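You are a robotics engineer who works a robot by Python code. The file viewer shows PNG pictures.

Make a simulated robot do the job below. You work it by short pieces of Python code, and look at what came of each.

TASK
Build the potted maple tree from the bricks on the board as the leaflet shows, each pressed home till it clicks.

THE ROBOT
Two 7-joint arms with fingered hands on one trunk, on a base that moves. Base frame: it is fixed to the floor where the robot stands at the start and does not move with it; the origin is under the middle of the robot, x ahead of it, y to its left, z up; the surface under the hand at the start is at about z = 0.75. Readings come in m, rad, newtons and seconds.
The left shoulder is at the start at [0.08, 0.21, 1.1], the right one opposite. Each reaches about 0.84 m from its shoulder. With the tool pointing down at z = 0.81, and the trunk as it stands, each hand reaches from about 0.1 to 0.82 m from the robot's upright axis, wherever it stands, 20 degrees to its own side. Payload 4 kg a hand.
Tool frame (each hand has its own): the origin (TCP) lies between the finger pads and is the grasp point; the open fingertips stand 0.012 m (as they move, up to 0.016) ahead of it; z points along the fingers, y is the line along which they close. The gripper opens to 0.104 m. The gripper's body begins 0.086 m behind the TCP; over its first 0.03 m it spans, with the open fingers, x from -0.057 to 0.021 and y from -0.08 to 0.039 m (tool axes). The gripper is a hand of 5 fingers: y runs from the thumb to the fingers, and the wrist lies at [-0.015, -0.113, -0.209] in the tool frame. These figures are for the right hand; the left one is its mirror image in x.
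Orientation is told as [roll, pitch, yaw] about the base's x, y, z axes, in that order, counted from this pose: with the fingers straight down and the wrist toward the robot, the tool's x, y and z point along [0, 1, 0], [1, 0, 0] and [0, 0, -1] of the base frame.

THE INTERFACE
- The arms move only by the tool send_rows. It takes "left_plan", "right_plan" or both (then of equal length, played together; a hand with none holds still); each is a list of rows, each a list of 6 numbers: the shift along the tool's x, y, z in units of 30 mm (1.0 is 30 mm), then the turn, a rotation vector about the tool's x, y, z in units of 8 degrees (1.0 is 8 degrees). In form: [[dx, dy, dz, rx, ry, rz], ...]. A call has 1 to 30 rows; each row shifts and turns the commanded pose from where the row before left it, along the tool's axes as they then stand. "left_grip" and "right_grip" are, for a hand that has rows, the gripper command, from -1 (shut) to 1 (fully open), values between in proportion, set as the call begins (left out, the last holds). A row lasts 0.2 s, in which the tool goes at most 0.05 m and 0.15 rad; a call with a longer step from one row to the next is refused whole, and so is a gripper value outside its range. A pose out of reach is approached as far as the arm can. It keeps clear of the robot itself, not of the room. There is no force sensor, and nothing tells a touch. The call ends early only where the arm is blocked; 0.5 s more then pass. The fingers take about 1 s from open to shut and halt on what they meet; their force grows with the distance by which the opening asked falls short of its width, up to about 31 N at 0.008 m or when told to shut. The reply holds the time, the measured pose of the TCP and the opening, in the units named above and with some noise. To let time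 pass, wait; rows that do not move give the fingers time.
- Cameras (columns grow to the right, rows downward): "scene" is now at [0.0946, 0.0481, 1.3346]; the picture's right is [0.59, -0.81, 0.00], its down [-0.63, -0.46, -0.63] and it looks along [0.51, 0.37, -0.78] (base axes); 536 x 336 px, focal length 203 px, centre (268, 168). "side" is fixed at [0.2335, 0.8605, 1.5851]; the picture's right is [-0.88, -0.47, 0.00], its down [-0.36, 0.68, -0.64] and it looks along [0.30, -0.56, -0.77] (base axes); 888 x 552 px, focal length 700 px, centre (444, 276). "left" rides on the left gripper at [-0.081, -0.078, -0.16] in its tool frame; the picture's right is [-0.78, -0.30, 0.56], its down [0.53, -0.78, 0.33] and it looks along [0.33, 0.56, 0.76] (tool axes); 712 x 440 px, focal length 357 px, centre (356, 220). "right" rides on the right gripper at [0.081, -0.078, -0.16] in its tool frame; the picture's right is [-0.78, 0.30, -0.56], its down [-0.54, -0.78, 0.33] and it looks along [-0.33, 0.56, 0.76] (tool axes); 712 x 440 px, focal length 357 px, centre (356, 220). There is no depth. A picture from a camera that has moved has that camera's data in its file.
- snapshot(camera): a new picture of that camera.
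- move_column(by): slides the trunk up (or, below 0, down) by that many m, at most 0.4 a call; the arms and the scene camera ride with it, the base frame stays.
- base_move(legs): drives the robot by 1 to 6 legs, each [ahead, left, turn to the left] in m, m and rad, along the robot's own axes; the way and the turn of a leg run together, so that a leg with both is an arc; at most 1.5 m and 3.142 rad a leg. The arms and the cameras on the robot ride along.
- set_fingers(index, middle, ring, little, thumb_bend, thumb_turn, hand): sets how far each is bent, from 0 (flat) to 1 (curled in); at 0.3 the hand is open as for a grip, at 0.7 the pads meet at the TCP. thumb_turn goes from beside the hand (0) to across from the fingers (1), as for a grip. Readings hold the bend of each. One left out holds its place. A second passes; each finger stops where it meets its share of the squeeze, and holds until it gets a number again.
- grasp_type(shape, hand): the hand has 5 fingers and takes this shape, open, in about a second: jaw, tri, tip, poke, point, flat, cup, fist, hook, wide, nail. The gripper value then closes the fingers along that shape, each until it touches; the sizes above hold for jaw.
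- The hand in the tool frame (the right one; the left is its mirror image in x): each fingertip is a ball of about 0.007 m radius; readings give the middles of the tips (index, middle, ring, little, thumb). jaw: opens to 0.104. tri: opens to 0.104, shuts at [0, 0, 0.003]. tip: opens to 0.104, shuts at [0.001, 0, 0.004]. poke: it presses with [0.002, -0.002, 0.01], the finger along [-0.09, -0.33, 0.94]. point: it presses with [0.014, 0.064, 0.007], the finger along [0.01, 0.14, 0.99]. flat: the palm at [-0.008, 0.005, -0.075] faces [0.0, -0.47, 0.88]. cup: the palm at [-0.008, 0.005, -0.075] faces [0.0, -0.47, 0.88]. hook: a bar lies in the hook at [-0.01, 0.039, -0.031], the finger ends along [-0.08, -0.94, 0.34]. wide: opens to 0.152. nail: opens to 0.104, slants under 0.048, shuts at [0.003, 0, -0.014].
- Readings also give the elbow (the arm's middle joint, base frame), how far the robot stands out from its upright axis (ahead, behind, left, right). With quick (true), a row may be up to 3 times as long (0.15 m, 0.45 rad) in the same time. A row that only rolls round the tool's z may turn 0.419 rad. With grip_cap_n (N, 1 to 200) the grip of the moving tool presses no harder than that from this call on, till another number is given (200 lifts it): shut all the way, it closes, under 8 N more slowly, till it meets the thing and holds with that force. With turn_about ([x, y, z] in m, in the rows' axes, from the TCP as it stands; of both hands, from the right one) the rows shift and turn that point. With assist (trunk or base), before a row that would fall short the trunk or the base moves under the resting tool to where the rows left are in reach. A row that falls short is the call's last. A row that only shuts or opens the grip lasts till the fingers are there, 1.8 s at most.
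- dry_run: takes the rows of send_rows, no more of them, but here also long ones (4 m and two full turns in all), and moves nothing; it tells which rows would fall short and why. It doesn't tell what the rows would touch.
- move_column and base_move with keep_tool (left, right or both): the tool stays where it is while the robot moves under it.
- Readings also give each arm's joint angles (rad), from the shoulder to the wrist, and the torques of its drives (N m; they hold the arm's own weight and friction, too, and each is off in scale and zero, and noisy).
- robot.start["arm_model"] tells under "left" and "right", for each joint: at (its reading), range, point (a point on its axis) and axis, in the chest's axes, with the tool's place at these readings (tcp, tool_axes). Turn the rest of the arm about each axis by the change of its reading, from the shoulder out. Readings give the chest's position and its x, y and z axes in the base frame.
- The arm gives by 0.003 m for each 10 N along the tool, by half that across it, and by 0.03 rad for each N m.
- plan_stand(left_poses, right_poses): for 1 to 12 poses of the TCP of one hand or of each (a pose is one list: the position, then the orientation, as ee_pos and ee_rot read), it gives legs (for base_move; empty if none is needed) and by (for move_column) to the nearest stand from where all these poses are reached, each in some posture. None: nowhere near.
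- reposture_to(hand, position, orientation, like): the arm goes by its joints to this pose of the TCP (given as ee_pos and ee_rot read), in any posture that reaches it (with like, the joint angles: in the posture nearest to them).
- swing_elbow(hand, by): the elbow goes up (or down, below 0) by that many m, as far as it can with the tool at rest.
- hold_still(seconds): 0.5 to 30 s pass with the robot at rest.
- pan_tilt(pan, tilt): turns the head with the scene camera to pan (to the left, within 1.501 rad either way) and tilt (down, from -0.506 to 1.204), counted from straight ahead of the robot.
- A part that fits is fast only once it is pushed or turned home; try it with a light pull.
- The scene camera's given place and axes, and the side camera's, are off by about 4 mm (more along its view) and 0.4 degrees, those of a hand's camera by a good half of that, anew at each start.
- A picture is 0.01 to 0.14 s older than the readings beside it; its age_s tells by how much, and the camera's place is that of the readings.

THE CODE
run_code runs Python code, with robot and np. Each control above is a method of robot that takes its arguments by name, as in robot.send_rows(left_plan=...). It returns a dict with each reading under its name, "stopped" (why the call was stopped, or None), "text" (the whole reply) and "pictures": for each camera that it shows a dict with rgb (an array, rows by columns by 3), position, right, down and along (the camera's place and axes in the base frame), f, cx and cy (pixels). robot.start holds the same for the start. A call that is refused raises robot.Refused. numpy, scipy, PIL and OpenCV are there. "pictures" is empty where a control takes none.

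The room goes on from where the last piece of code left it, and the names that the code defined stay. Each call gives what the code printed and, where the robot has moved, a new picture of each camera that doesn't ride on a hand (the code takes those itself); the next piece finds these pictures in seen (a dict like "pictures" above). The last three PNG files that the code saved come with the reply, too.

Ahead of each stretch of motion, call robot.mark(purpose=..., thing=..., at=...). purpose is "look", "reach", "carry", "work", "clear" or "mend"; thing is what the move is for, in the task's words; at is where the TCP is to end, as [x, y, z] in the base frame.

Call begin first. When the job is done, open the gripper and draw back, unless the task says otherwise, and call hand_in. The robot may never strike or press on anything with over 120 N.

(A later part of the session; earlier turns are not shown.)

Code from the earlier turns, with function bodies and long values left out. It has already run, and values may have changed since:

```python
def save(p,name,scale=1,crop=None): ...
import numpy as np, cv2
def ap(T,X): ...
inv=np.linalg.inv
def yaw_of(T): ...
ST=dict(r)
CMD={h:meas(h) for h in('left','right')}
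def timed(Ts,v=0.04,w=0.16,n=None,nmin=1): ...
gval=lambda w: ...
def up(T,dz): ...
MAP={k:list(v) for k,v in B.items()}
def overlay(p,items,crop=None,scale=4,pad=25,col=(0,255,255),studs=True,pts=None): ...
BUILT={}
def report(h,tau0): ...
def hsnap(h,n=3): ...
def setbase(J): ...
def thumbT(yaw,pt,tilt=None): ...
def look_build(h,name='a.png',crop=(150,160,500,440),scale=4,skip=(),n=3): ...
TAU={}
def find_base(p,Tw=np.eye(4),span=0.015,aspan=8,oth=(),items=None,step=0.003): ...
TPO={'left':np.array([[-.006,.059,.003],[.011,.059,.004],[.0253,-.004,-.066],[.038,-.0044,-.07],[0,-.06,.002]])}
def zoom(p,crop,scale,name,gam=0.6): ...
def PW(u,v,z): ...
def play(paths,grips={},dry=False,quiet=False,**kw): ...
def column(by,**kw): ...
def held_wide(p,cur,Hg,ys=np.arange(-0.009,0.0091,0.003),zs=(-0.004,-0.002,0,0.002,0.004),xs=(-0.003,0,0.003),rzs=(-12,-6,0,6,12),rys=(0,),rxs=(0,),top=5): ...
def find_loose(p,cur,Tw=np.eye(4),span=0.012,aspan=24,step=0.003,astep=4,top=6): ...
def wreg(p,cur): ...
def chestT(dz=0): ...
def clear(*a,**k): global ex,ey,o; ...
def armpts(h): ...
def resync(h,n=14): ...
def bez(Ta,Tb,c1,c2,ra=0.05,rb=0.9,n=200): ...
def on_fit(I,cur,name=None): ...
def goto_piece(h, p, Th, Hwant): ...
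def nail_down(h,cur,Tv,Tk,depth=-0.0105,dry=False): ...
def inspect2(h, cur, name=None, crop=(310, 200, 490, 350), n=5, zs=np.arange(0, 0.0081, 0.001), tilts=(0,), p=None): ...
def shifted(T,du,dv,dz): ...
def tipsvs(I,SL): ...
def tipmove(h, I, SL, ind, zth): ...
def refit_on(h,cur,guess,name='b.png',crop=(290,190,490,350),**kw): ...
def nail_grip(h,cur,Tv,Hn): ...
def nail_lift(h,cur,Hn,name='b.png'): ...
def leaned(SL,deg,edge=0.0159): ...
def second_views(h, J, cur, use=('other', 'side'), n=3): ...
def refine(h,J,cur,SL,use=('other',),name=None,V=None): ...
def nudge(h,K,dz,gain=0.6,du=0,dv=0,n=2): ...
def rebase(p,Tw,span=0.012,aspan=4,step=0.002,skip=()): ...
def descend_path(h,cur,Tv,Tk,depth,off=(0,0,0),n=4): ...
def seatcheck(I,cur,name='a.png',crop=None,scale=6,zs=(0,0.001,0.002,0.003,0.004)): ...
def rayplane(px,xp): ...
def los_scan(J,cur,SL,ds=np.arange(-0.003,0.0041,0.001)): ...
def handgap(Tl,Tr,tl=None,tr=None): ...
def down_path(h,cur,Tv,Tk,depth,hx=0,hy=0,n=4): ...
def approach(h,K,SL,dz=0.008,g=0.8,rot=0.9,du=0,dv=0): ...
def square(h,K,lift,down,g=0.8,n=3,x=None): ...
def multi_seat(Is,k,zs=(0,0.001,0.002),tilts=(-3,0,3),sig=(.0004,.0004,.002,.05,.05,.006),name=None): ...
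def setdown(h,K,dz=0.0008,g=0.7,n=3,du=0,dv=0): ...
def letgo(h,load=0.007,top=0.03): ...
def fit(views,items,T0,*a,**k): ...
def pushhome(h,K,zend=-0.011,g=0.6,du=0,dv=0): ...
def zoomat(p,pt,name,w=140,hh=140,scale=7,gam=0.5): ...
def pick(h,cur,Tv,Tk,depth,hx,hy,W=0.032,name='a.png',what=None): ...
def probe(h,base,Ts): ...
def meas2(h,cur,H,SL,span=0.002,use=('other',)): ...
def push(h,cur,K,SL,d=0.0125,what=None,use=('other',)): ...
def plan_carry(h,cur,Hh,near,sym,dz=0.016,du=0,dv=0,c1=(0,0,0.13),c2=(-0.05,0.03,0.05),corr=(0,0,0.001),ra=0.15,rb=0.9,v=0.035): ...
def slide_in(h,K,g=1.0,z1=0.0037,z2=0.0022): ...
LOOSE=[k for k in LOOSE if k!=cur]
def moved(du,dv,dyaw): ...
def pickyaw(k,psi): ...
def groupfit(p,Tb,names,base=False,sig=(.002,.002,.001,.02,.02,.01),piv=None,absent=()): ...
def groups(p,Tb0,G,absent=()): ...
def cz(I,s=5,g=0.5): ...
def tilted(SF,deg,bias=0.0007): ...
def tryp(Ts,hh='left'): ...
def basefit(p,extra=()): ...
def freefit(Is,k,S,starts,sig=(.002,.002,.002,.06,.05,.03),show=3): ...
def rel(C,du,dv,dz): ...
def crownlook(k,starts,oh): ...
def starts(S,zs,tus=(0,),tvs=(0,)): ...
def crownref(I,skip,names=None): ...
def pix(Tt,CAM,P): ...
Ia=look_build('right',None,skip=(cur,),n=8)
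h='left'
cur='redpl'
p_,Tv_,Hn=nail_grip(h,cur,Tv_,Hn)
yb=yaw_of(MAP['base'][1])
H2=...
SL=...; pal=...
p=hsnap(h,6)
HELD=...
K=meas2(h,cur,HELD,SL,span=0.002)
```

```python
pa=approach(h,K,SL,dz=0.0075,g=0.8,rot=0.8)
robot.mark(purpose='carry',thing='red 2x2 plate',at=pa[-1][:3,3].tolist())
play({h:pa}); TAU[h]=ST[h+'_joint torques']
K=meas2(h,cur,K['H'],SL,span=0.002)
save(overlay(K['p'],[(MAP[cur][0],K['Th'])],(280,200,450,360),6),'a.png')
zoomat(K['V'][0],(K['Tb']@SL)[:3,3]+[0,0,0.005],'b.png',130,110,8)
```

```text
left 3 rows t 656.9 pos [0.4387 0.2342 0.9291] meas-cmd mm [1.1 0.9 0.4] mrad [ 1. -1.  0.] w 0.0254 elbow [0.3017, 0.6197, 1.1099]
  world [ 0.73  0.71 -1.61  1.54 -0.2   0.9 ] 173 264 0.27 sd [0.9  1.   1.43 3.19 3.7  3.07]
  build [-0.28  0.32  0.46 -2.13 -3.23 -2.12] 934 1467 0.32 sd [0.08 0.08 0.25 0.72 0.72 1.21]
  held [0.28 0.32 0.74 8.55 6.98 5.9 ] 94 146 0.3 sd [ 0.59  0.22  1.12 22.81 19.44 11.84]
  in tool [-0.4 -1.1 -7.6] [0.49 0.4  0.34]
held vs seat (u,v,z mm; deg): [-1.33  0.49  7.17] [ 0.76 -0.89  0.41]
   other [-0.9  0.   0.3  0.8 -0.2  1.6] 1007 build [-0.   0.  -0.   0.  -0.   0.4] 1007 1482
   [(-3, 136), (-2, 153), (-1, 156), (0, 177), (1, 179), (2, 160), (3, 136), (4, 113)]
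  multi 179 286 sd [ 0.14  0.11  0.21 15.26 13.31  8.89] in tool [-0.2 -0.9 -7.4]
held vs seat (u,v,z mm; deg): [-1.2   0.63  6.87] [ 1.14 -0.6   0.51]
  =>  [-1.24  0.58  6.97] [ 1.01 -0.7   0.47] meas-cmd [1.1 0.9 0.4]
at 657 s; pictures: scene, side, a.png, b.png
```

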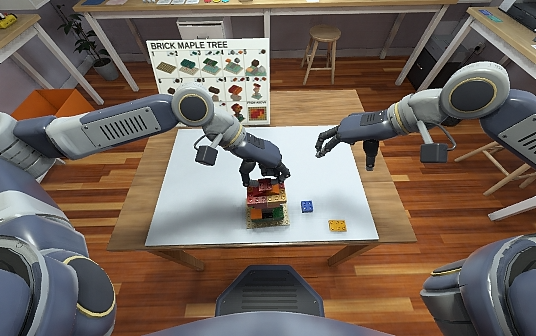

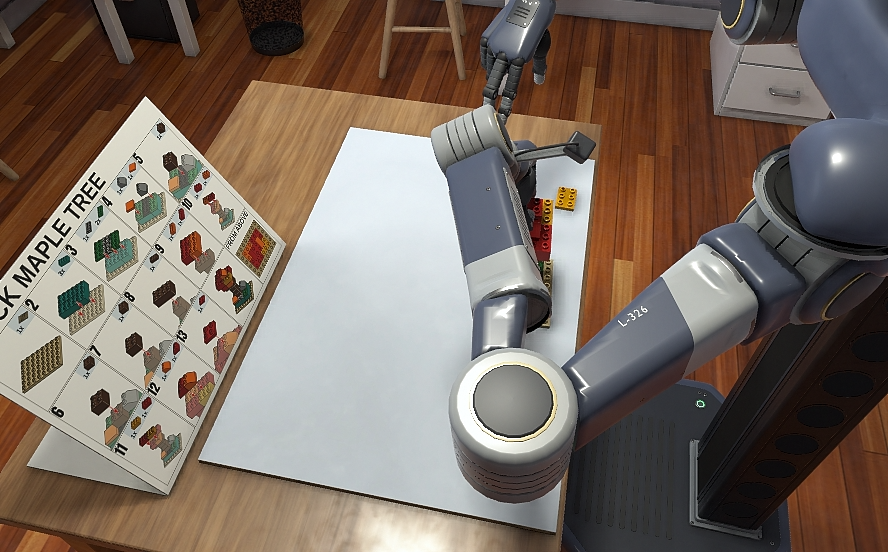

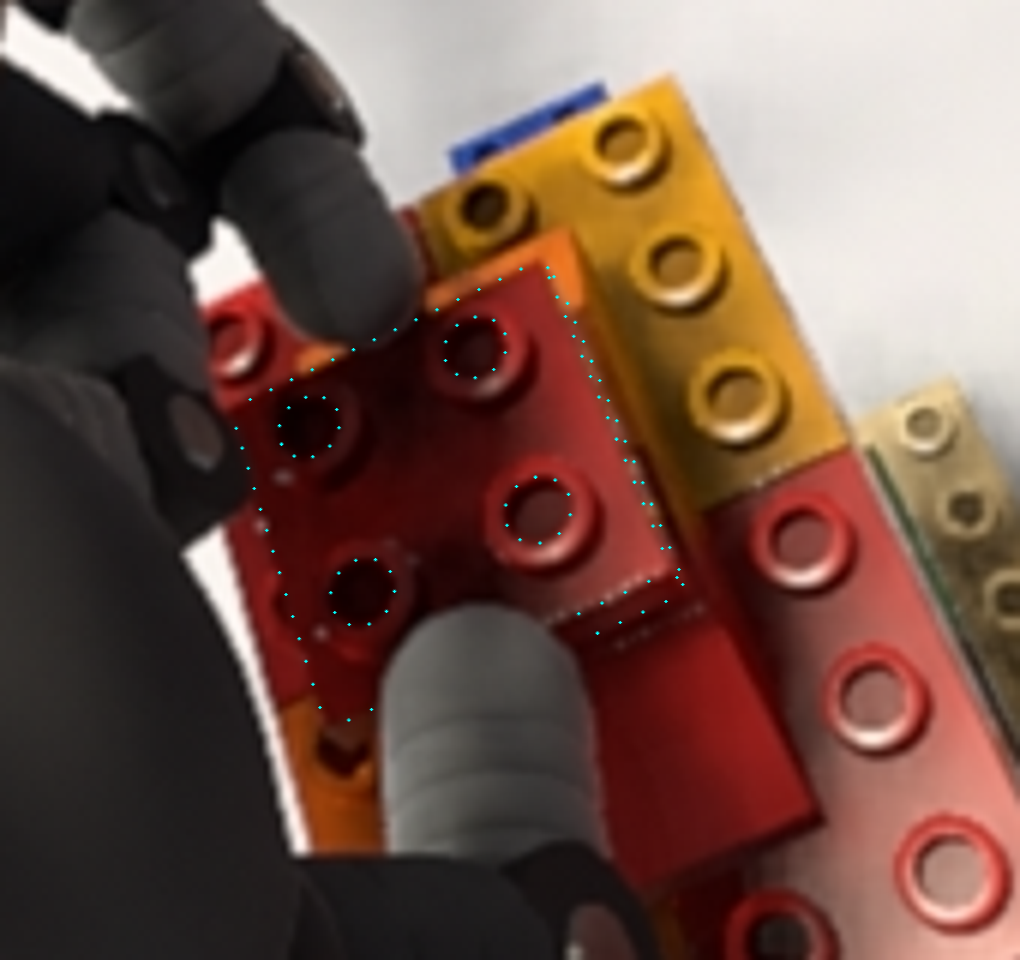

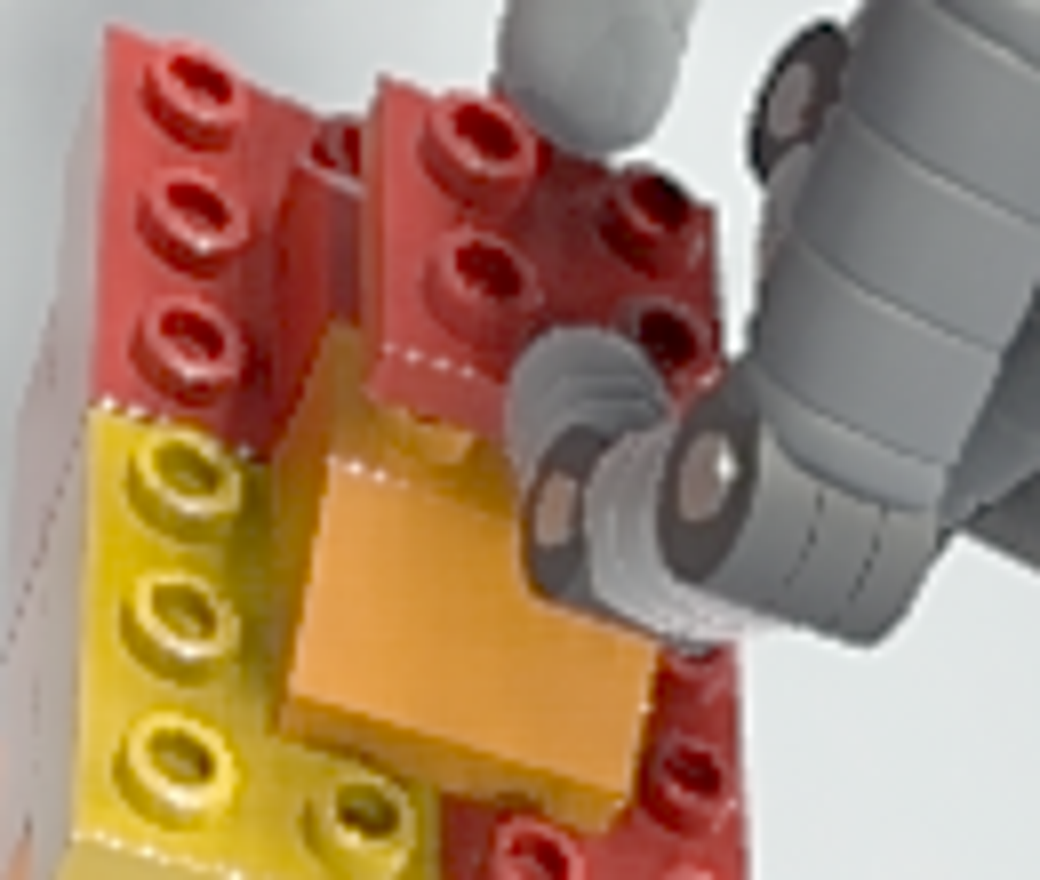

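```python
pa=setdown(h,K,dz=0.0052,g=0.9,n=2)
robot.mark(purpose='carry',thing='red 2x2 plate',at=pa[-1][:3,3].tolist())
play({h:pa})
K=meas2(h,cur,K['H'],SL,span=0.002)
```

```text
left 2 rows t 657.8 pos [0.4389 0.2328 0.9264] meas-cmd mm [ 1.4  0.8 -0.5] mrad [ 2. -1. -3.] w 0.0264 elbow [0.3058, 0.6183, 1.1085]
  world [ 1.01 -0.65 -1.17  0.83 -0.56  0.99] 186 275 0.3 sd [0.88 0.94 1.37 3.19 3.7  2.94]
  build [-0.09  0.34  0.38 -0.7  -2.64 -1.89] 892 1449 0.33 sd [0.08 0.08 0.25 0.73 0.73 1.24]
  held [ -0.19  -0.53   0.14 -23.24 -12.9  -10.16] 84 148 0.31 sd [ 0.65  0.25  1.23 24.04 20.47 11.44]
  in tool [ 0.3 -0.8 -7.7] [-1.33 -0.74 -0.58]
held vs seat (u,v,z mm; deg): [-0.34 -0.41  4.86] [ 2.4   0.16 -0.61]
   other [-0.9  0.4  0.3 -0.3  0.8  1.4] 998 build [-0.   0.  -0.  -0.   0.   0.3] 994 1468
   [(-3, 127), (-2, 142), (-1, 161), (0, 163), (1, 163), (2, 143), (3, 127), (4, 122)]
  multi 163 284 sd [ 0.14  0.11  0.19 15.13 12.62  8.74] in tool [ 0.2 -0.9 -7.9]
held vs seat (u,v,z mm; deg): [-0.49 -0.45  5.06] [ 2.83  0.9  -0.79]
  =>  [-0.44 -0.44  5.  ] [ 2.69  0.65 -0.73] meas-cmd [ 1.4  0.8 -0.5]
at 658 s; pictures: scene, side
```

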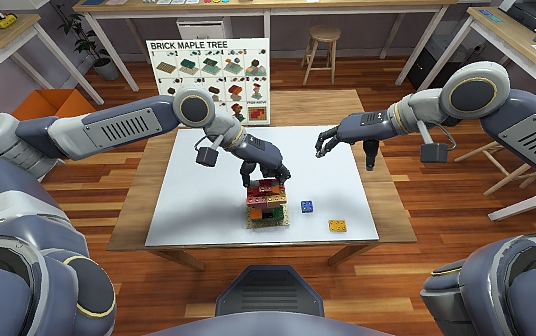

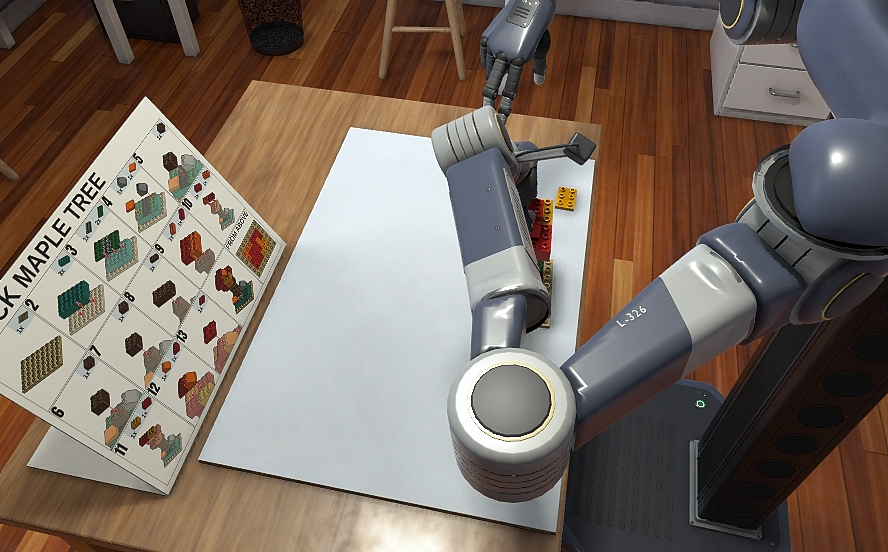

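```python
pa=setdown(h,K,dz=0.0028,g=0.8,n=3)
robot.mark(purpose='carry',thing='red 2x2 plate',at=pa[-1][:3,3].tolist())
play({h:pa})
K=meas2(h,cur,K['H'],SL,span=0.002);report(h,TAU[h])
save(overlay(K['p'],[(MAP[cur][0],K['Th'])],(280,200,450,360),6),'a.png')
zoomat(K['V'][0],(K['Tb']@SL)[:3,3]+[0,0,0.005],'b.png',130,110,8)
```

```text
left 3 rows t 658.9 pos [0.4371 0.2323 0.9257] meas-cmd mm [-0.9  0.5  1. ] mrad [ 4. -1. -3.] w 0.026 elbow [0.3023, 0.6204, 1.1079]
  world [-0.04  0.28 -1.29  1.17  0.23  0.26] 176 265 0.26 sd [0.89 1.   1.43 3.19 3.7  3.07]
  build [-0.54  0.38  0.58  0.65 -2.6  -0.78] 888 1450 0.34 sd [0.08 0.08 0.25 0.75 0.72 1.26]
  held [ 0.14  0.15 -0.04 -3.63 25.1  17.53] 91 149 0.31 sd [ 0.64  0.21  1.16 24.09 20.64 11.82]
  in tool [ 0.1 -1.  -7.8] [-0.21  1.44  1.  ]
held vs seat (u,v,z mm; deg): [ 0.19 -0.75  4.28] [ 2.94 -0.57  0.64]
   other [-0.6 -0.   0.  -0.2  2.2  0.4] 990 build [ 0.   0.  -0.  -0.   0.   0.1] 990 1462
   [(-3, 120), (-2, 127), (-1, 149), (0, 157), (1, 161), (2, 143), (3, 125), (4, 122)]
  multi 161 285 sd [ 0.14  0.11  0.2  15.51 13.04  8.8 ] in tool [-0.  -0.9 -7.7]
held vs seat (u,v,z mm; deg): [ 0.26 -0.92  4.18] [ 1.93 -0.84  0.33]
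  =>  [ 0.24 -0.86  4.21] [ 2.27 -0.75  0.43] meas-cmd [-0.9  0.5  1. ]
 w 0.026 tips [[-2.3, 19.8, -14.2], [8.4, -3.0, -53.5], [-1.8, -21.6, -14.1]] F tool [-0.1 -0.8 -1. ]
at 659 s; pictures: scene, side, a.png, b.png
```

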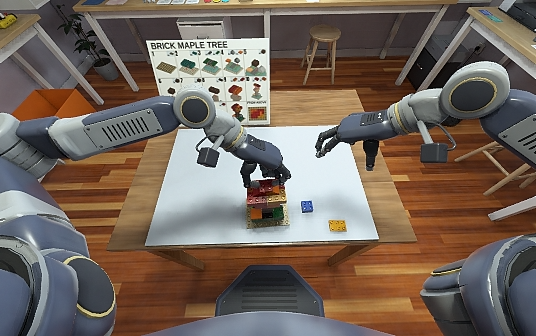

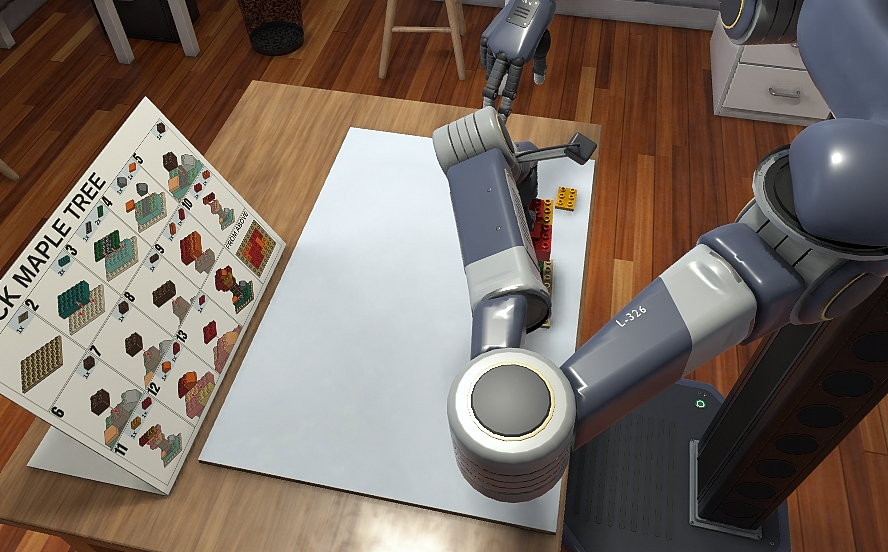

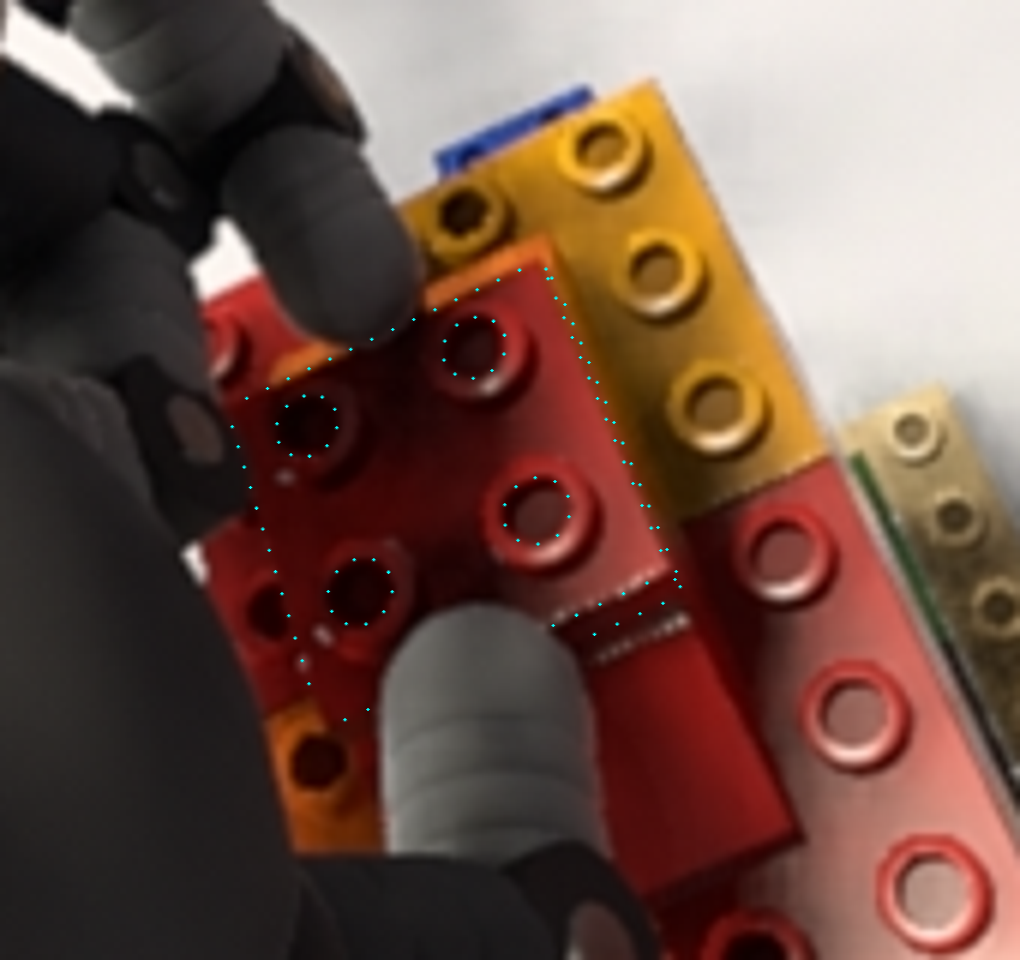

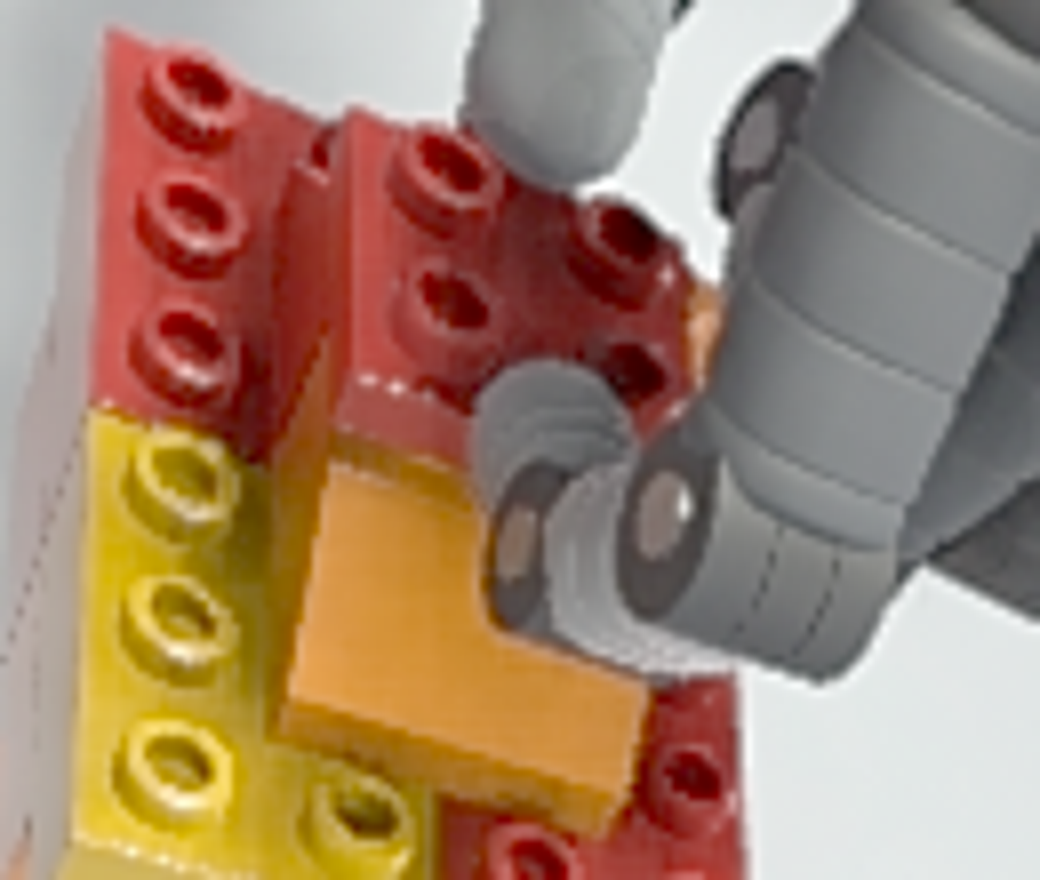

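```python
C0=CMD[h].copy()
pa=[rel(C0,-0.1,0.6,0.5),rel(C0,-0.2,1.1,0.5),rel(C0,-0.2,1.1,-0.3)]
robot.mark(purpose='carry',thing='red 2x2 plate',at=pa[-1][:3,3].tolist())
play({h:pa})
K=meas2(h,cur,K['H'],SL,span=0.002);report(h,TAU[h])
zoomat(K['V'][0],(K['Tb']@SL)[:3,3]+[0,0,0.005],'b.png',130,110,8)
```

```text
left 3 rows t 659.8 pos [0.4373 0.2324 0.9258] meas-cmd mm [-1.6  0.   1.4] mrad [ 4. -1. -3.] w 0.026 elbow [0.304, 0.6182, 1.1061]
  world [-0.07  0.28 -1.23  1.07  0.28  0.48] 178 265 0.27 sd [0.89 0.99 1.42 3.19 3.7  3.05]
  build [-0.49  0.4   0.59  0.52 -3.1  -1.01] 911 1452 0.34 sd [0.08 0.08 0.25 0.74 0.71 1.24]
  held [-0.01 -0.24  0.23 -5.15 -4.85  6.77] 89 147 0.34 sd [ 0.64  0.24  1.23 24.67 20.32 11.65]
  in tool [ 0.2 -0.9 -8. ] [-0.3  -0.28  0.39]
held vs seat (u,v,z mm; deg): [ 0.34 -0.53  4.56] [ 2.26 -0.54  0.72]
   other [-0.6 -0.1  0.2 -0.2  2.1  0.6] 996 build [ 0.   0.  -0.  -0.   0.   0.1] 998 1469
   [(-3, 127), (-2, 148), (-1, 151), (0, 157), (1, 160), (2, 138), (3, 132), (4, 132)]
  multi 160 286 sd [ 0.14  0.12  0.2  15.81 13.36  8.79] in tool [ 0.1 -0.8 -7.6]
held vs seat (u,v,z mm; deg): [ 0.44 -0.64  4.2 ] [2.19 0.07 0.44]
  =>  [ 0.41 -0.6   4.32] [ 2.21 -0.13  0.54] meas-cmd [-1.6  0.   1.4]
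 w 0.026 tips [[-2.3, 19.8, -14.2], [8.4, -3.7, -52.6], [-1.8, -21.6, -14.1]] F tool [-0.2 -1.1 -1.2]
at 660 s; pictures: scene, side, b.png
```

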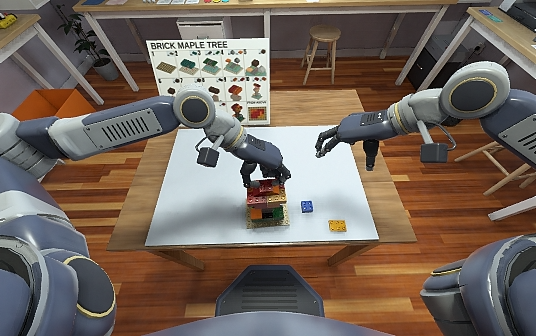

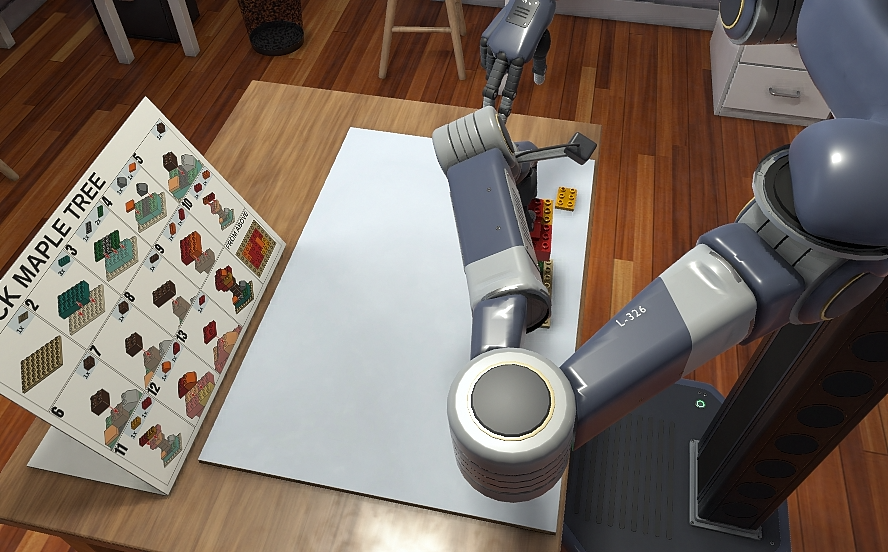

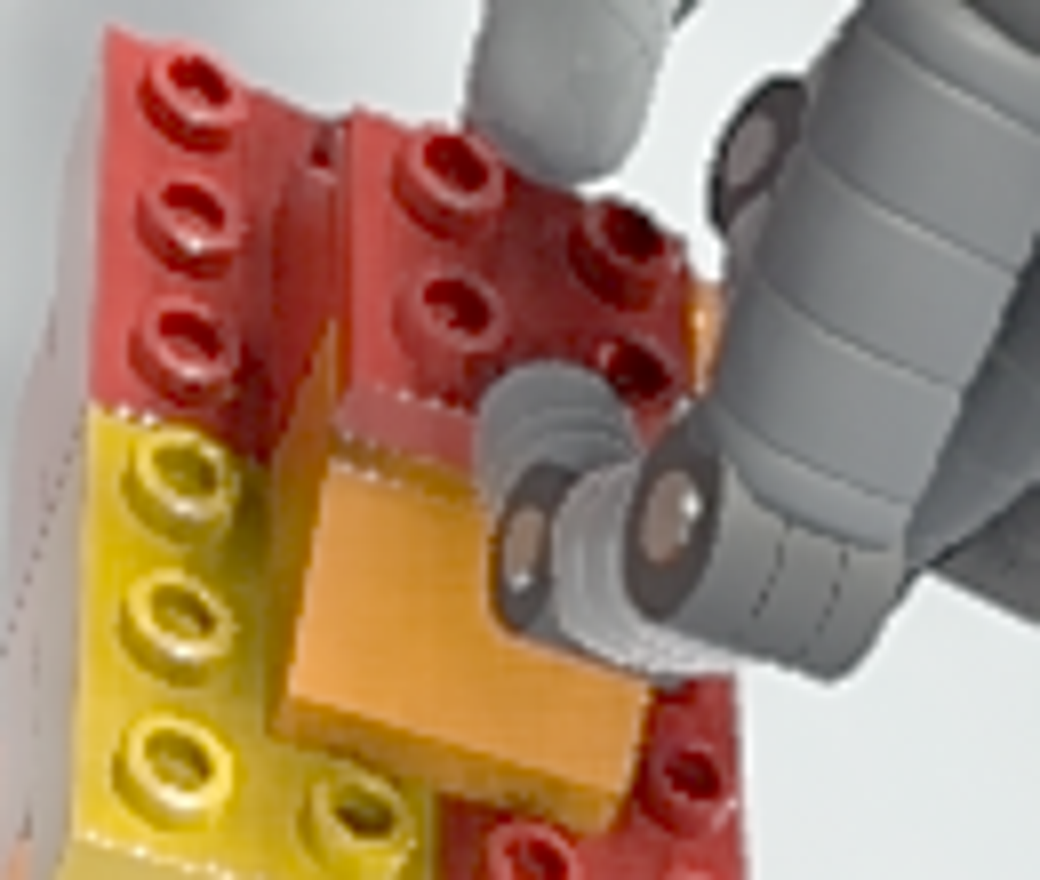

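```python
C0=CMD[h].copy()
pa=[rel(C0,-0.3,0.3,0.9),rel(C0,-0.5,0.6,1.1),rel(C0,-0.5,0.6,0.3),rel(C0,-0.5,0.6,-0.4)]
robot.mark(purpose='carry',thing='red 2x2 plate',at=pa[-1][:3,3].tolist())
play({h:pa})
K=meas2(h,cur,K['H'],SL,span=0.002);report(h,TAU[h])
zoomat(K['V'][0],(K['Tb']@SL)[:3,3]+[0,0,0.005],'b.png',130,110,8)
```

```text
left 4 rows t 661.0 pos [0.4393 0.2338 0.9262] meas-cmd mm [-0.   0.7  2.2] mrad [ 2. -2. -3.] w 0.026 elbow [0.305, 0.621, 1.1084]
  world [-0.1   0.07 -1.64  1.32  0.38  0.5 ] 159 241 0.31 sd [0.91 1.05 1.49 3.2  3.71 3.2 ]
  build [-0.19  0.13  0.42 -1.05 -2.71 -0.81] 874 1417 0.34 sd [0.08 0.09 0.24 0.77 0.72 1.26]
  held [  0.13   0.11   0.47  41.28   5.98 -15.58] 87 148 0.31 sd [ 0.63  0.21  1.17 21.7  19.52 11.47]
  in tool [-0.2 -0.9 -8. ] [ 2.37  0.34 -0.89]
held vs seat (u,v,z mm; deg): [-0.67  1.43  4.19] [-0.17 -0.3  -0.4 ]
   other [-0.6  0.2  0.3  0.6  0.2  0.4] 986 build [-0.   0.  -0.   0.   0.   0.1] 985 1468
   [(-3, 128), (-2, 145), (-1, 159), (0, 170), (1, 170), (2, 139), (3, 121), (4, 119)]
  multi 170 285 sd [ 0.14  0.11  0.19 14.02 12.48  8.77] in tool [-0.3 -0.9 -8. ]
held vs seat (u,v,z mm; deg): [-0.68  1.4   4.19] [-0.48 -0.14 -0.42]
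  =>  [-0.68  1.41  4.19] [-0.37 -0.19 -0.41] meas-cmd [-0.   0.7  2.2]
 w 0.026 tips [[-2.7, 20.3, -14.0], [8.4, -3.7, -52.6], [-2.2, -21.4, -15.0]] F tool [ 0.1 -0.  -1.6]
at 661 s; pictures: scene, side, b.png
```

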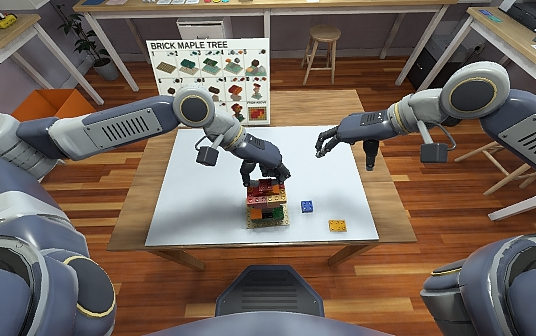

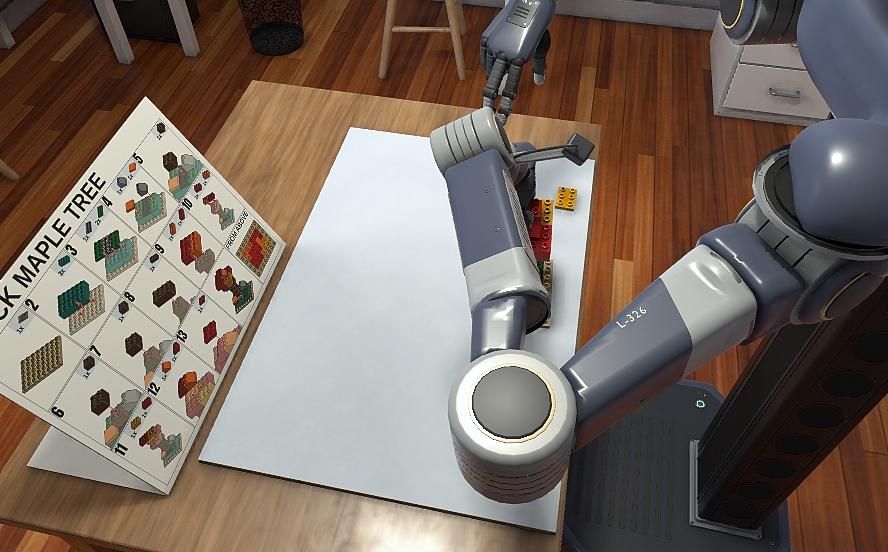

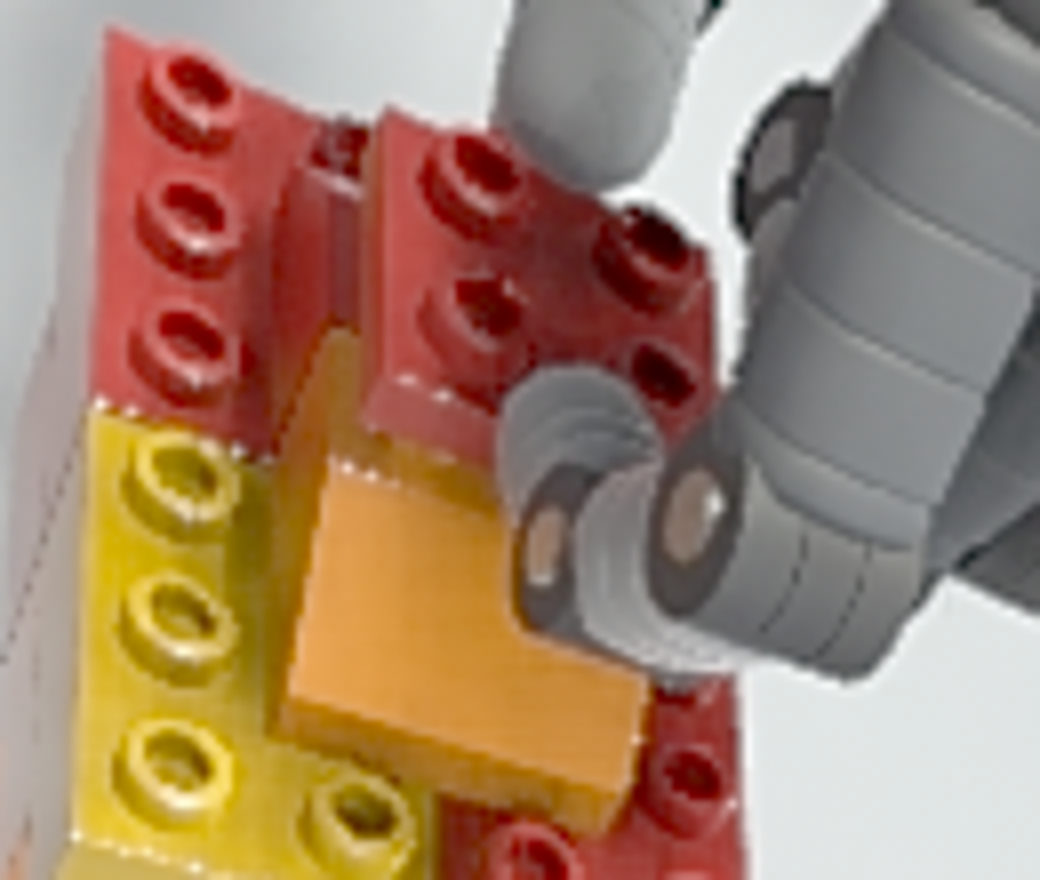

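```python
C0=CMD[h].copy()
pa=[rel(C0,0.7*f,-1.7*f,z) for f,z in ((0.35,0.5),(0.6,0.5),(0.8,0.4),(1.0,0.3))]
robot.mark(purpose='carry',thing='red 2x2 plate',at=pa[-1][:3,3].tolist())
play({h:pa})
K=meas2(h,cur,K['H'],SL,span=0.002);report(h,TAU[h])
zoomat(K['V'][0],(K['Tb']@SL)[:3,3]+[0,0,0.005],'b.png',130,110,8)
```

```text
left 4 rows t 662.3 pos [0.4382 0.2318 0.9266] meas-cmd mm [ 0.2 -0.   2.3] mrad [ 2. -2. -3.] w 0.0264 elbow [0.305, 0.621, 1.1084]
  world [ 0.87  0.43 -1.84  2.07 -0.42  0.95] 172 259 0.27 sd [0.9  1.01 1.44 3.2  3.7  3.13]
  build [-0.28  0.17  0.63  6.39 -2.72 -3.18] 859 1416 0.33 sd [0.08 0.1  0.26 0.81 0.72 1.25]
  held [  0.06  -0.09  -0.03 -24.69  -0.21  10.66] 84 148 0.26 sd [ 0.65  0.26  1.2  21.5  19.34 10.69]
  in tool [-0.1 -1.  -8. ] [-1.41 -0.01  0.61]
held vs seat (u,v,z mm; deg): [-0.24 -0.08  4.02] [ 0.56 -0.14  0.24]
   other [-0.9  0.2  0.4  0.6 -1.3  1.9] 999 build [-0.   0.  -0.   0.  -0.   0.5] 1002 1476
   [(-3, 127), (-2, 148), (-1, 154), (0, 169), (1, 170), (2, 139), (3, 129), (4, 128)]
  multi 170 283 sd [ 0.14  0.1   0.2  14.67 12.86  8.39] in tool [ 0.1 -0.8 -7.7]
held vs seat (u,v,z mm; deg): [-0.06  0.01  3.66] [0.92 0.14 0.14]
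  =>  [-0.12 -0.02  3.78] [0.8  0.05 0.17] meas-cmd [ 0.2 -0.   2.3]
 w 0.0264 tips [[-2.2, 19.6, -13.2], [8.4, -3.7, -52.6], [-2.2, -21.4, -15.0]] F tool [ 0.6 -1.5 -2.8]
at 662 s; pictures: scene, side, b.png
```

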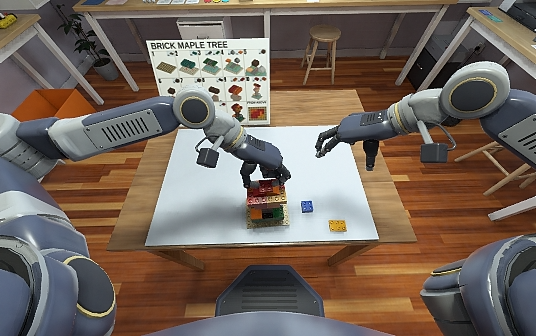

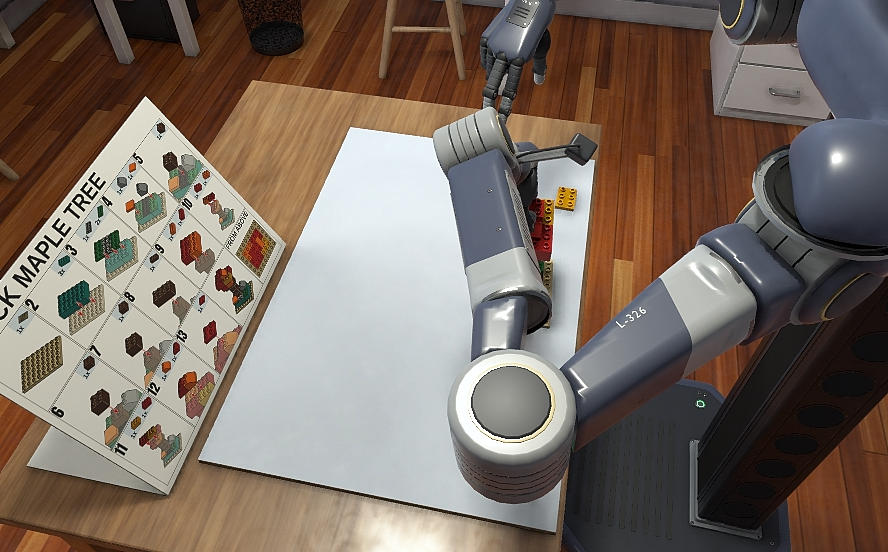

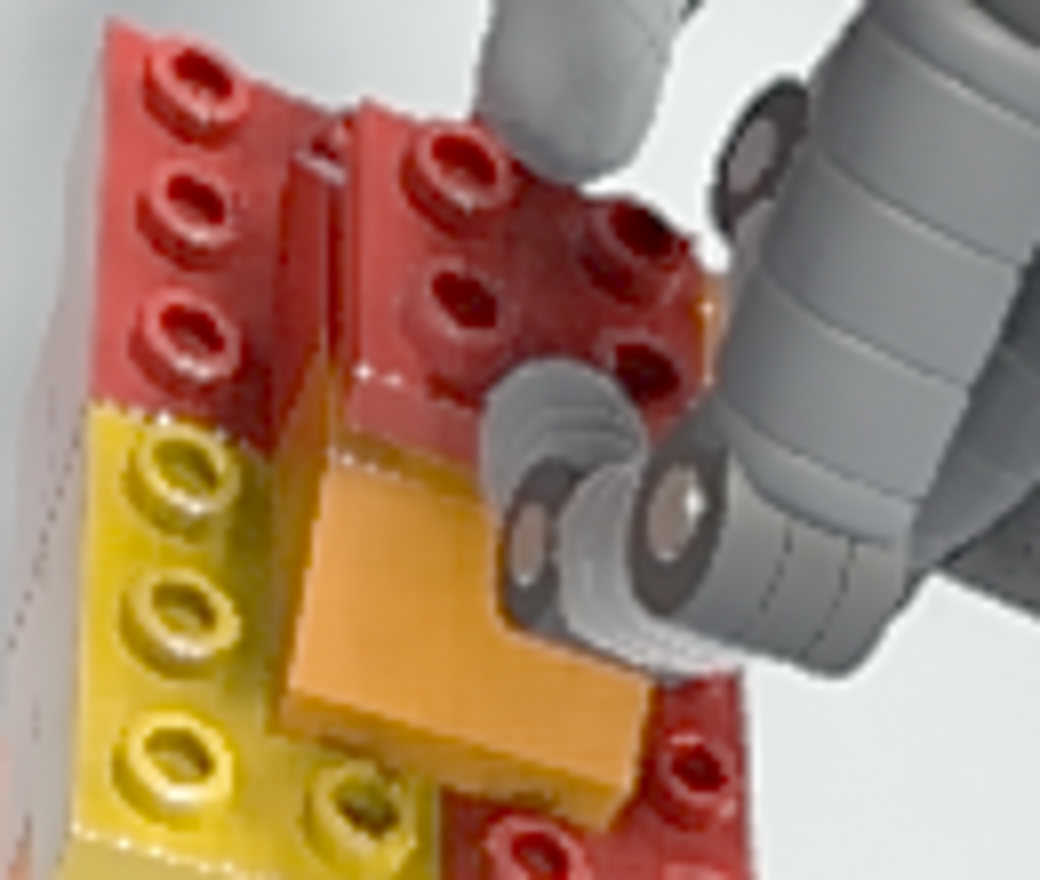

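```python
BUILT[cur]=SL.copy();LOOSEON=[cur]
C0=CMD[h].copy()
robot.mark(purpose='clear',thing='red 2x2 plate',at=up(C0,0.052)[:3,3].tolist())
play({h:[up(C0,0.001)]},{h:gval(0.044)})
play({h:[up(C0,d) for d in (0.006,0.018,0.036,0.052)]})
Ia=look_build('left',None,skip=(cur,),n=5);Ib=look_build('right',None,skip=(cur,),n=5)
TOP=['or23','red23N','red23R','yelF','rslope','oslope','red24','or24']
Ja=crownref(Ia,(cur,));Jb=crownref(Ib,(cur,))
T,V=freefit([Ja,Jb],cur,BUILT[cur],starts(SL,(0.003,0.0045),(-2,2),(-2,2)),sig=(.001,.001,.002,.05,.05,.02),show=3)
zoomat(Ia['p'],(Ia['Tb']@BUILT[cur])[:3,3]+[0,0,0.0],'a.png',130,110,8)
zoomat(Ib['p'],(Ib['Tb']@BUILT[cur])[:3,3]+[0,0,0.0],'b.png',110,100,9)
```

```text
left 1 rows t 663.0 pos [0.4368 0.2322 0.9265] meas-cmd mm [-1.2  0.4  1.2] mrad [ 4. -1. -3.] w 0.0319 elbow [0.305, 0.621, 1.1084]
left 4 rows t 665.0 pos [0.4387 0.2303 0.9778] meas-cmd mm [ 0.7 -1.5  1.5] mrad [ 4. -1. -3.] w 0.0437 elbow [0.3053, 0.6193, 1.1335]
  world [ 1.5  0.  -1.2  0.8 -1.3  2.2] 237 build [-0.5  0.1  0.5 -2.4 -1.8  0.1] 923 1475
  world [-0.6  0.6  0.4 -0.   0.7  0.4] 302 build [-0.   0.   0.1 -1.6 -2.  -0.5] 1348 1981
crown [-0.08 -0.07  0.31] [-0.19  0.15  0.11] 444 708
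crown [ 0.05 -0.04  0.1 ] [-0.   -0.1   0.09] 495 718
   redpl (198, [-0.19, 0.11, 3.46], [1.1, 0.4, 0.0]) of 303
   redpl (198, [-0.19, 0.1, 3.48], [1.1, 0.3, 0.0]) of 303
   redpl (195, [-0.19, 0.04, 3.48], [0.5, 0.3, -0.1]) of 303
at 665 s; pictures: scene, side, a.png, b.png
```

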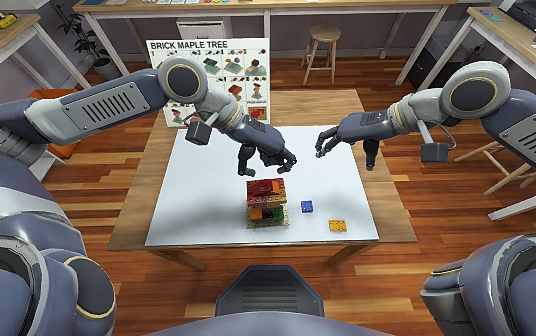

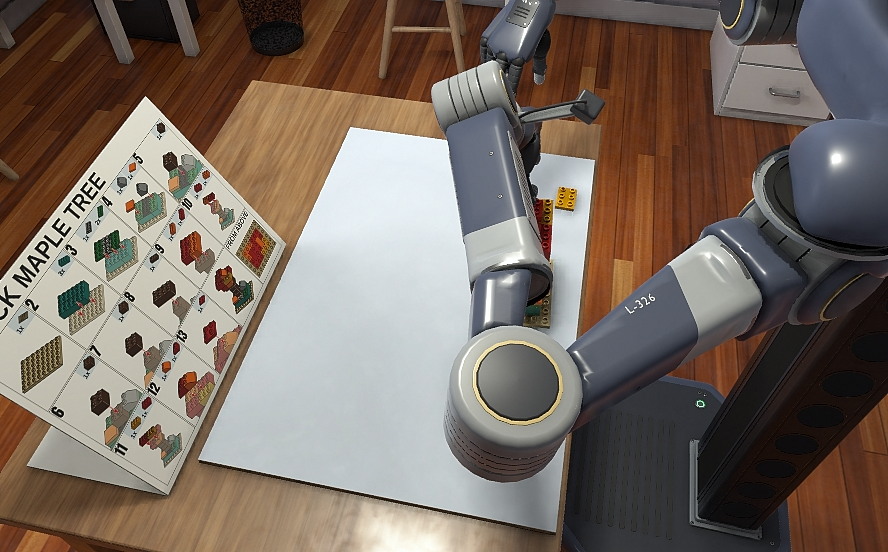

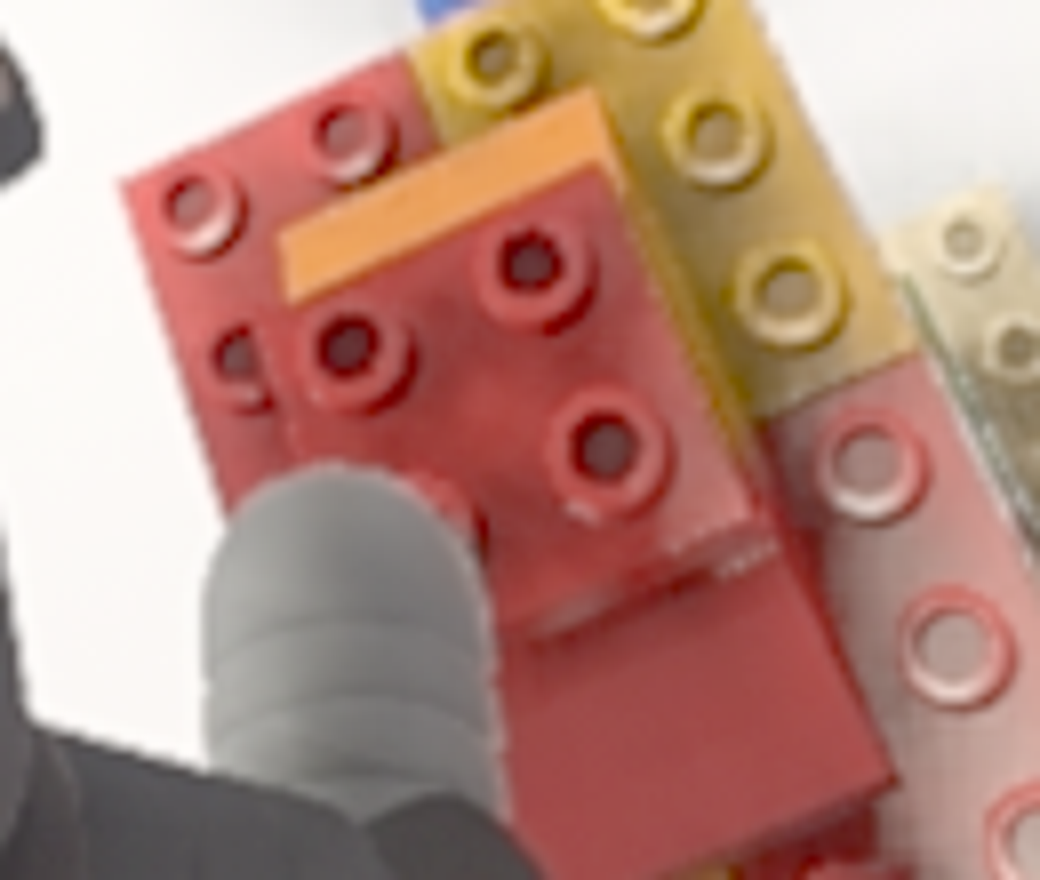

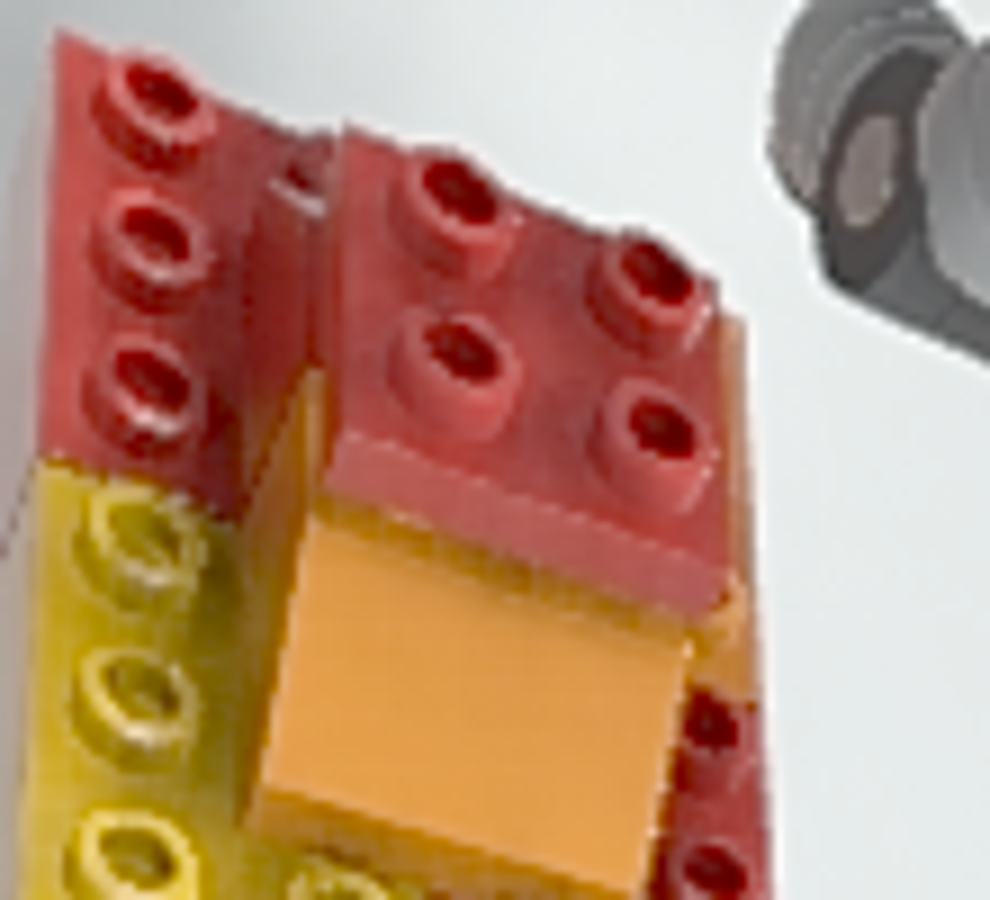

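```python
setbase(Ib);Rb=MAP['base'][1][:3,:3];yb=yaw_of(MAP['base'][1])
TPOh=TPO[h] if isinstance(TPO,dict) else TPO
for psi in (-45,-25,-5):
    G=thumbT(yb+90+psi,ap(MAP['base'][1],SL[:3,3]+[0,0,0.0108+0.0035+0.014]));G[:3,3]-=(Ia['Tv'][:3,3]-CMD[h][:3,3])*np.array([.5,.5,0])
    pa=timed(bez(CMD[h],G,CMD[h][:3,3]+[0,0,0.025],G[:3,3]+[0,0,0.025],0.0,0.85),v=0.02,w=0.14)
    print(psi,len(pa),clear(h,pa,tp=TPOh)[:2],handgap(pa,[CMD['right']]*len(pa),tl=TPOh))
    play({h:pa+[up(G,-0.035)]},dry=True)
```

```text
-45 12 [(10.4, 'redpl', 11.0), (16.7, 'oslope', 11.0)] (37, 11, [-6.0, 61.0, 1.0, 7.0], [7.0, 57.0, -17.0, 9.0])
13 rows every row is in reach
left fingertips at the last pose, as now bent (base frame): [[0.51, 0.199, 0.964], [0.477, 0.226, 0.986], [0.478, 0.242, 0.993], [0.481, 0.254, 0.999], [0.459, 0.223, 0.948]]
-25 14 [(10.4, 'redpl', 13.0), (16.7, 'oslope', 13.0)] (52, 5, [-6.0, 61.0, 1.0, 7.0], [7.0, 57.0, -17.0, 9.0])
15 rows every row is in reach
left fingertips at the last pose, as now bent (base frame): [[0.518, 0.226, 0.964], [0.478, 0.239, 0.986], [0.473, 0.255, 0.993], [0.472, 0.267, 0.999], [0.461, 0.231, 0.948]]
-5 17 [(10.4, 'redpl', 16.0), (16.7, 'oslope', 16.0)] (58, 4, [-6.0, 61.0, 1.0, 7.0], [7.0, 57.0, -17.0, 9.0])
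18 rows every row is in reach
left fingertips at the last pose, as now bent (base frame): [[0.516, 0.254, 0.964], [0.473, 0.252, 0.986], [0.463, 0.265, 0.993], [0.458, 0.276, 0.999], [0.461, 0.239, 0.947]]
at 665 s; pictures: scene, side
```

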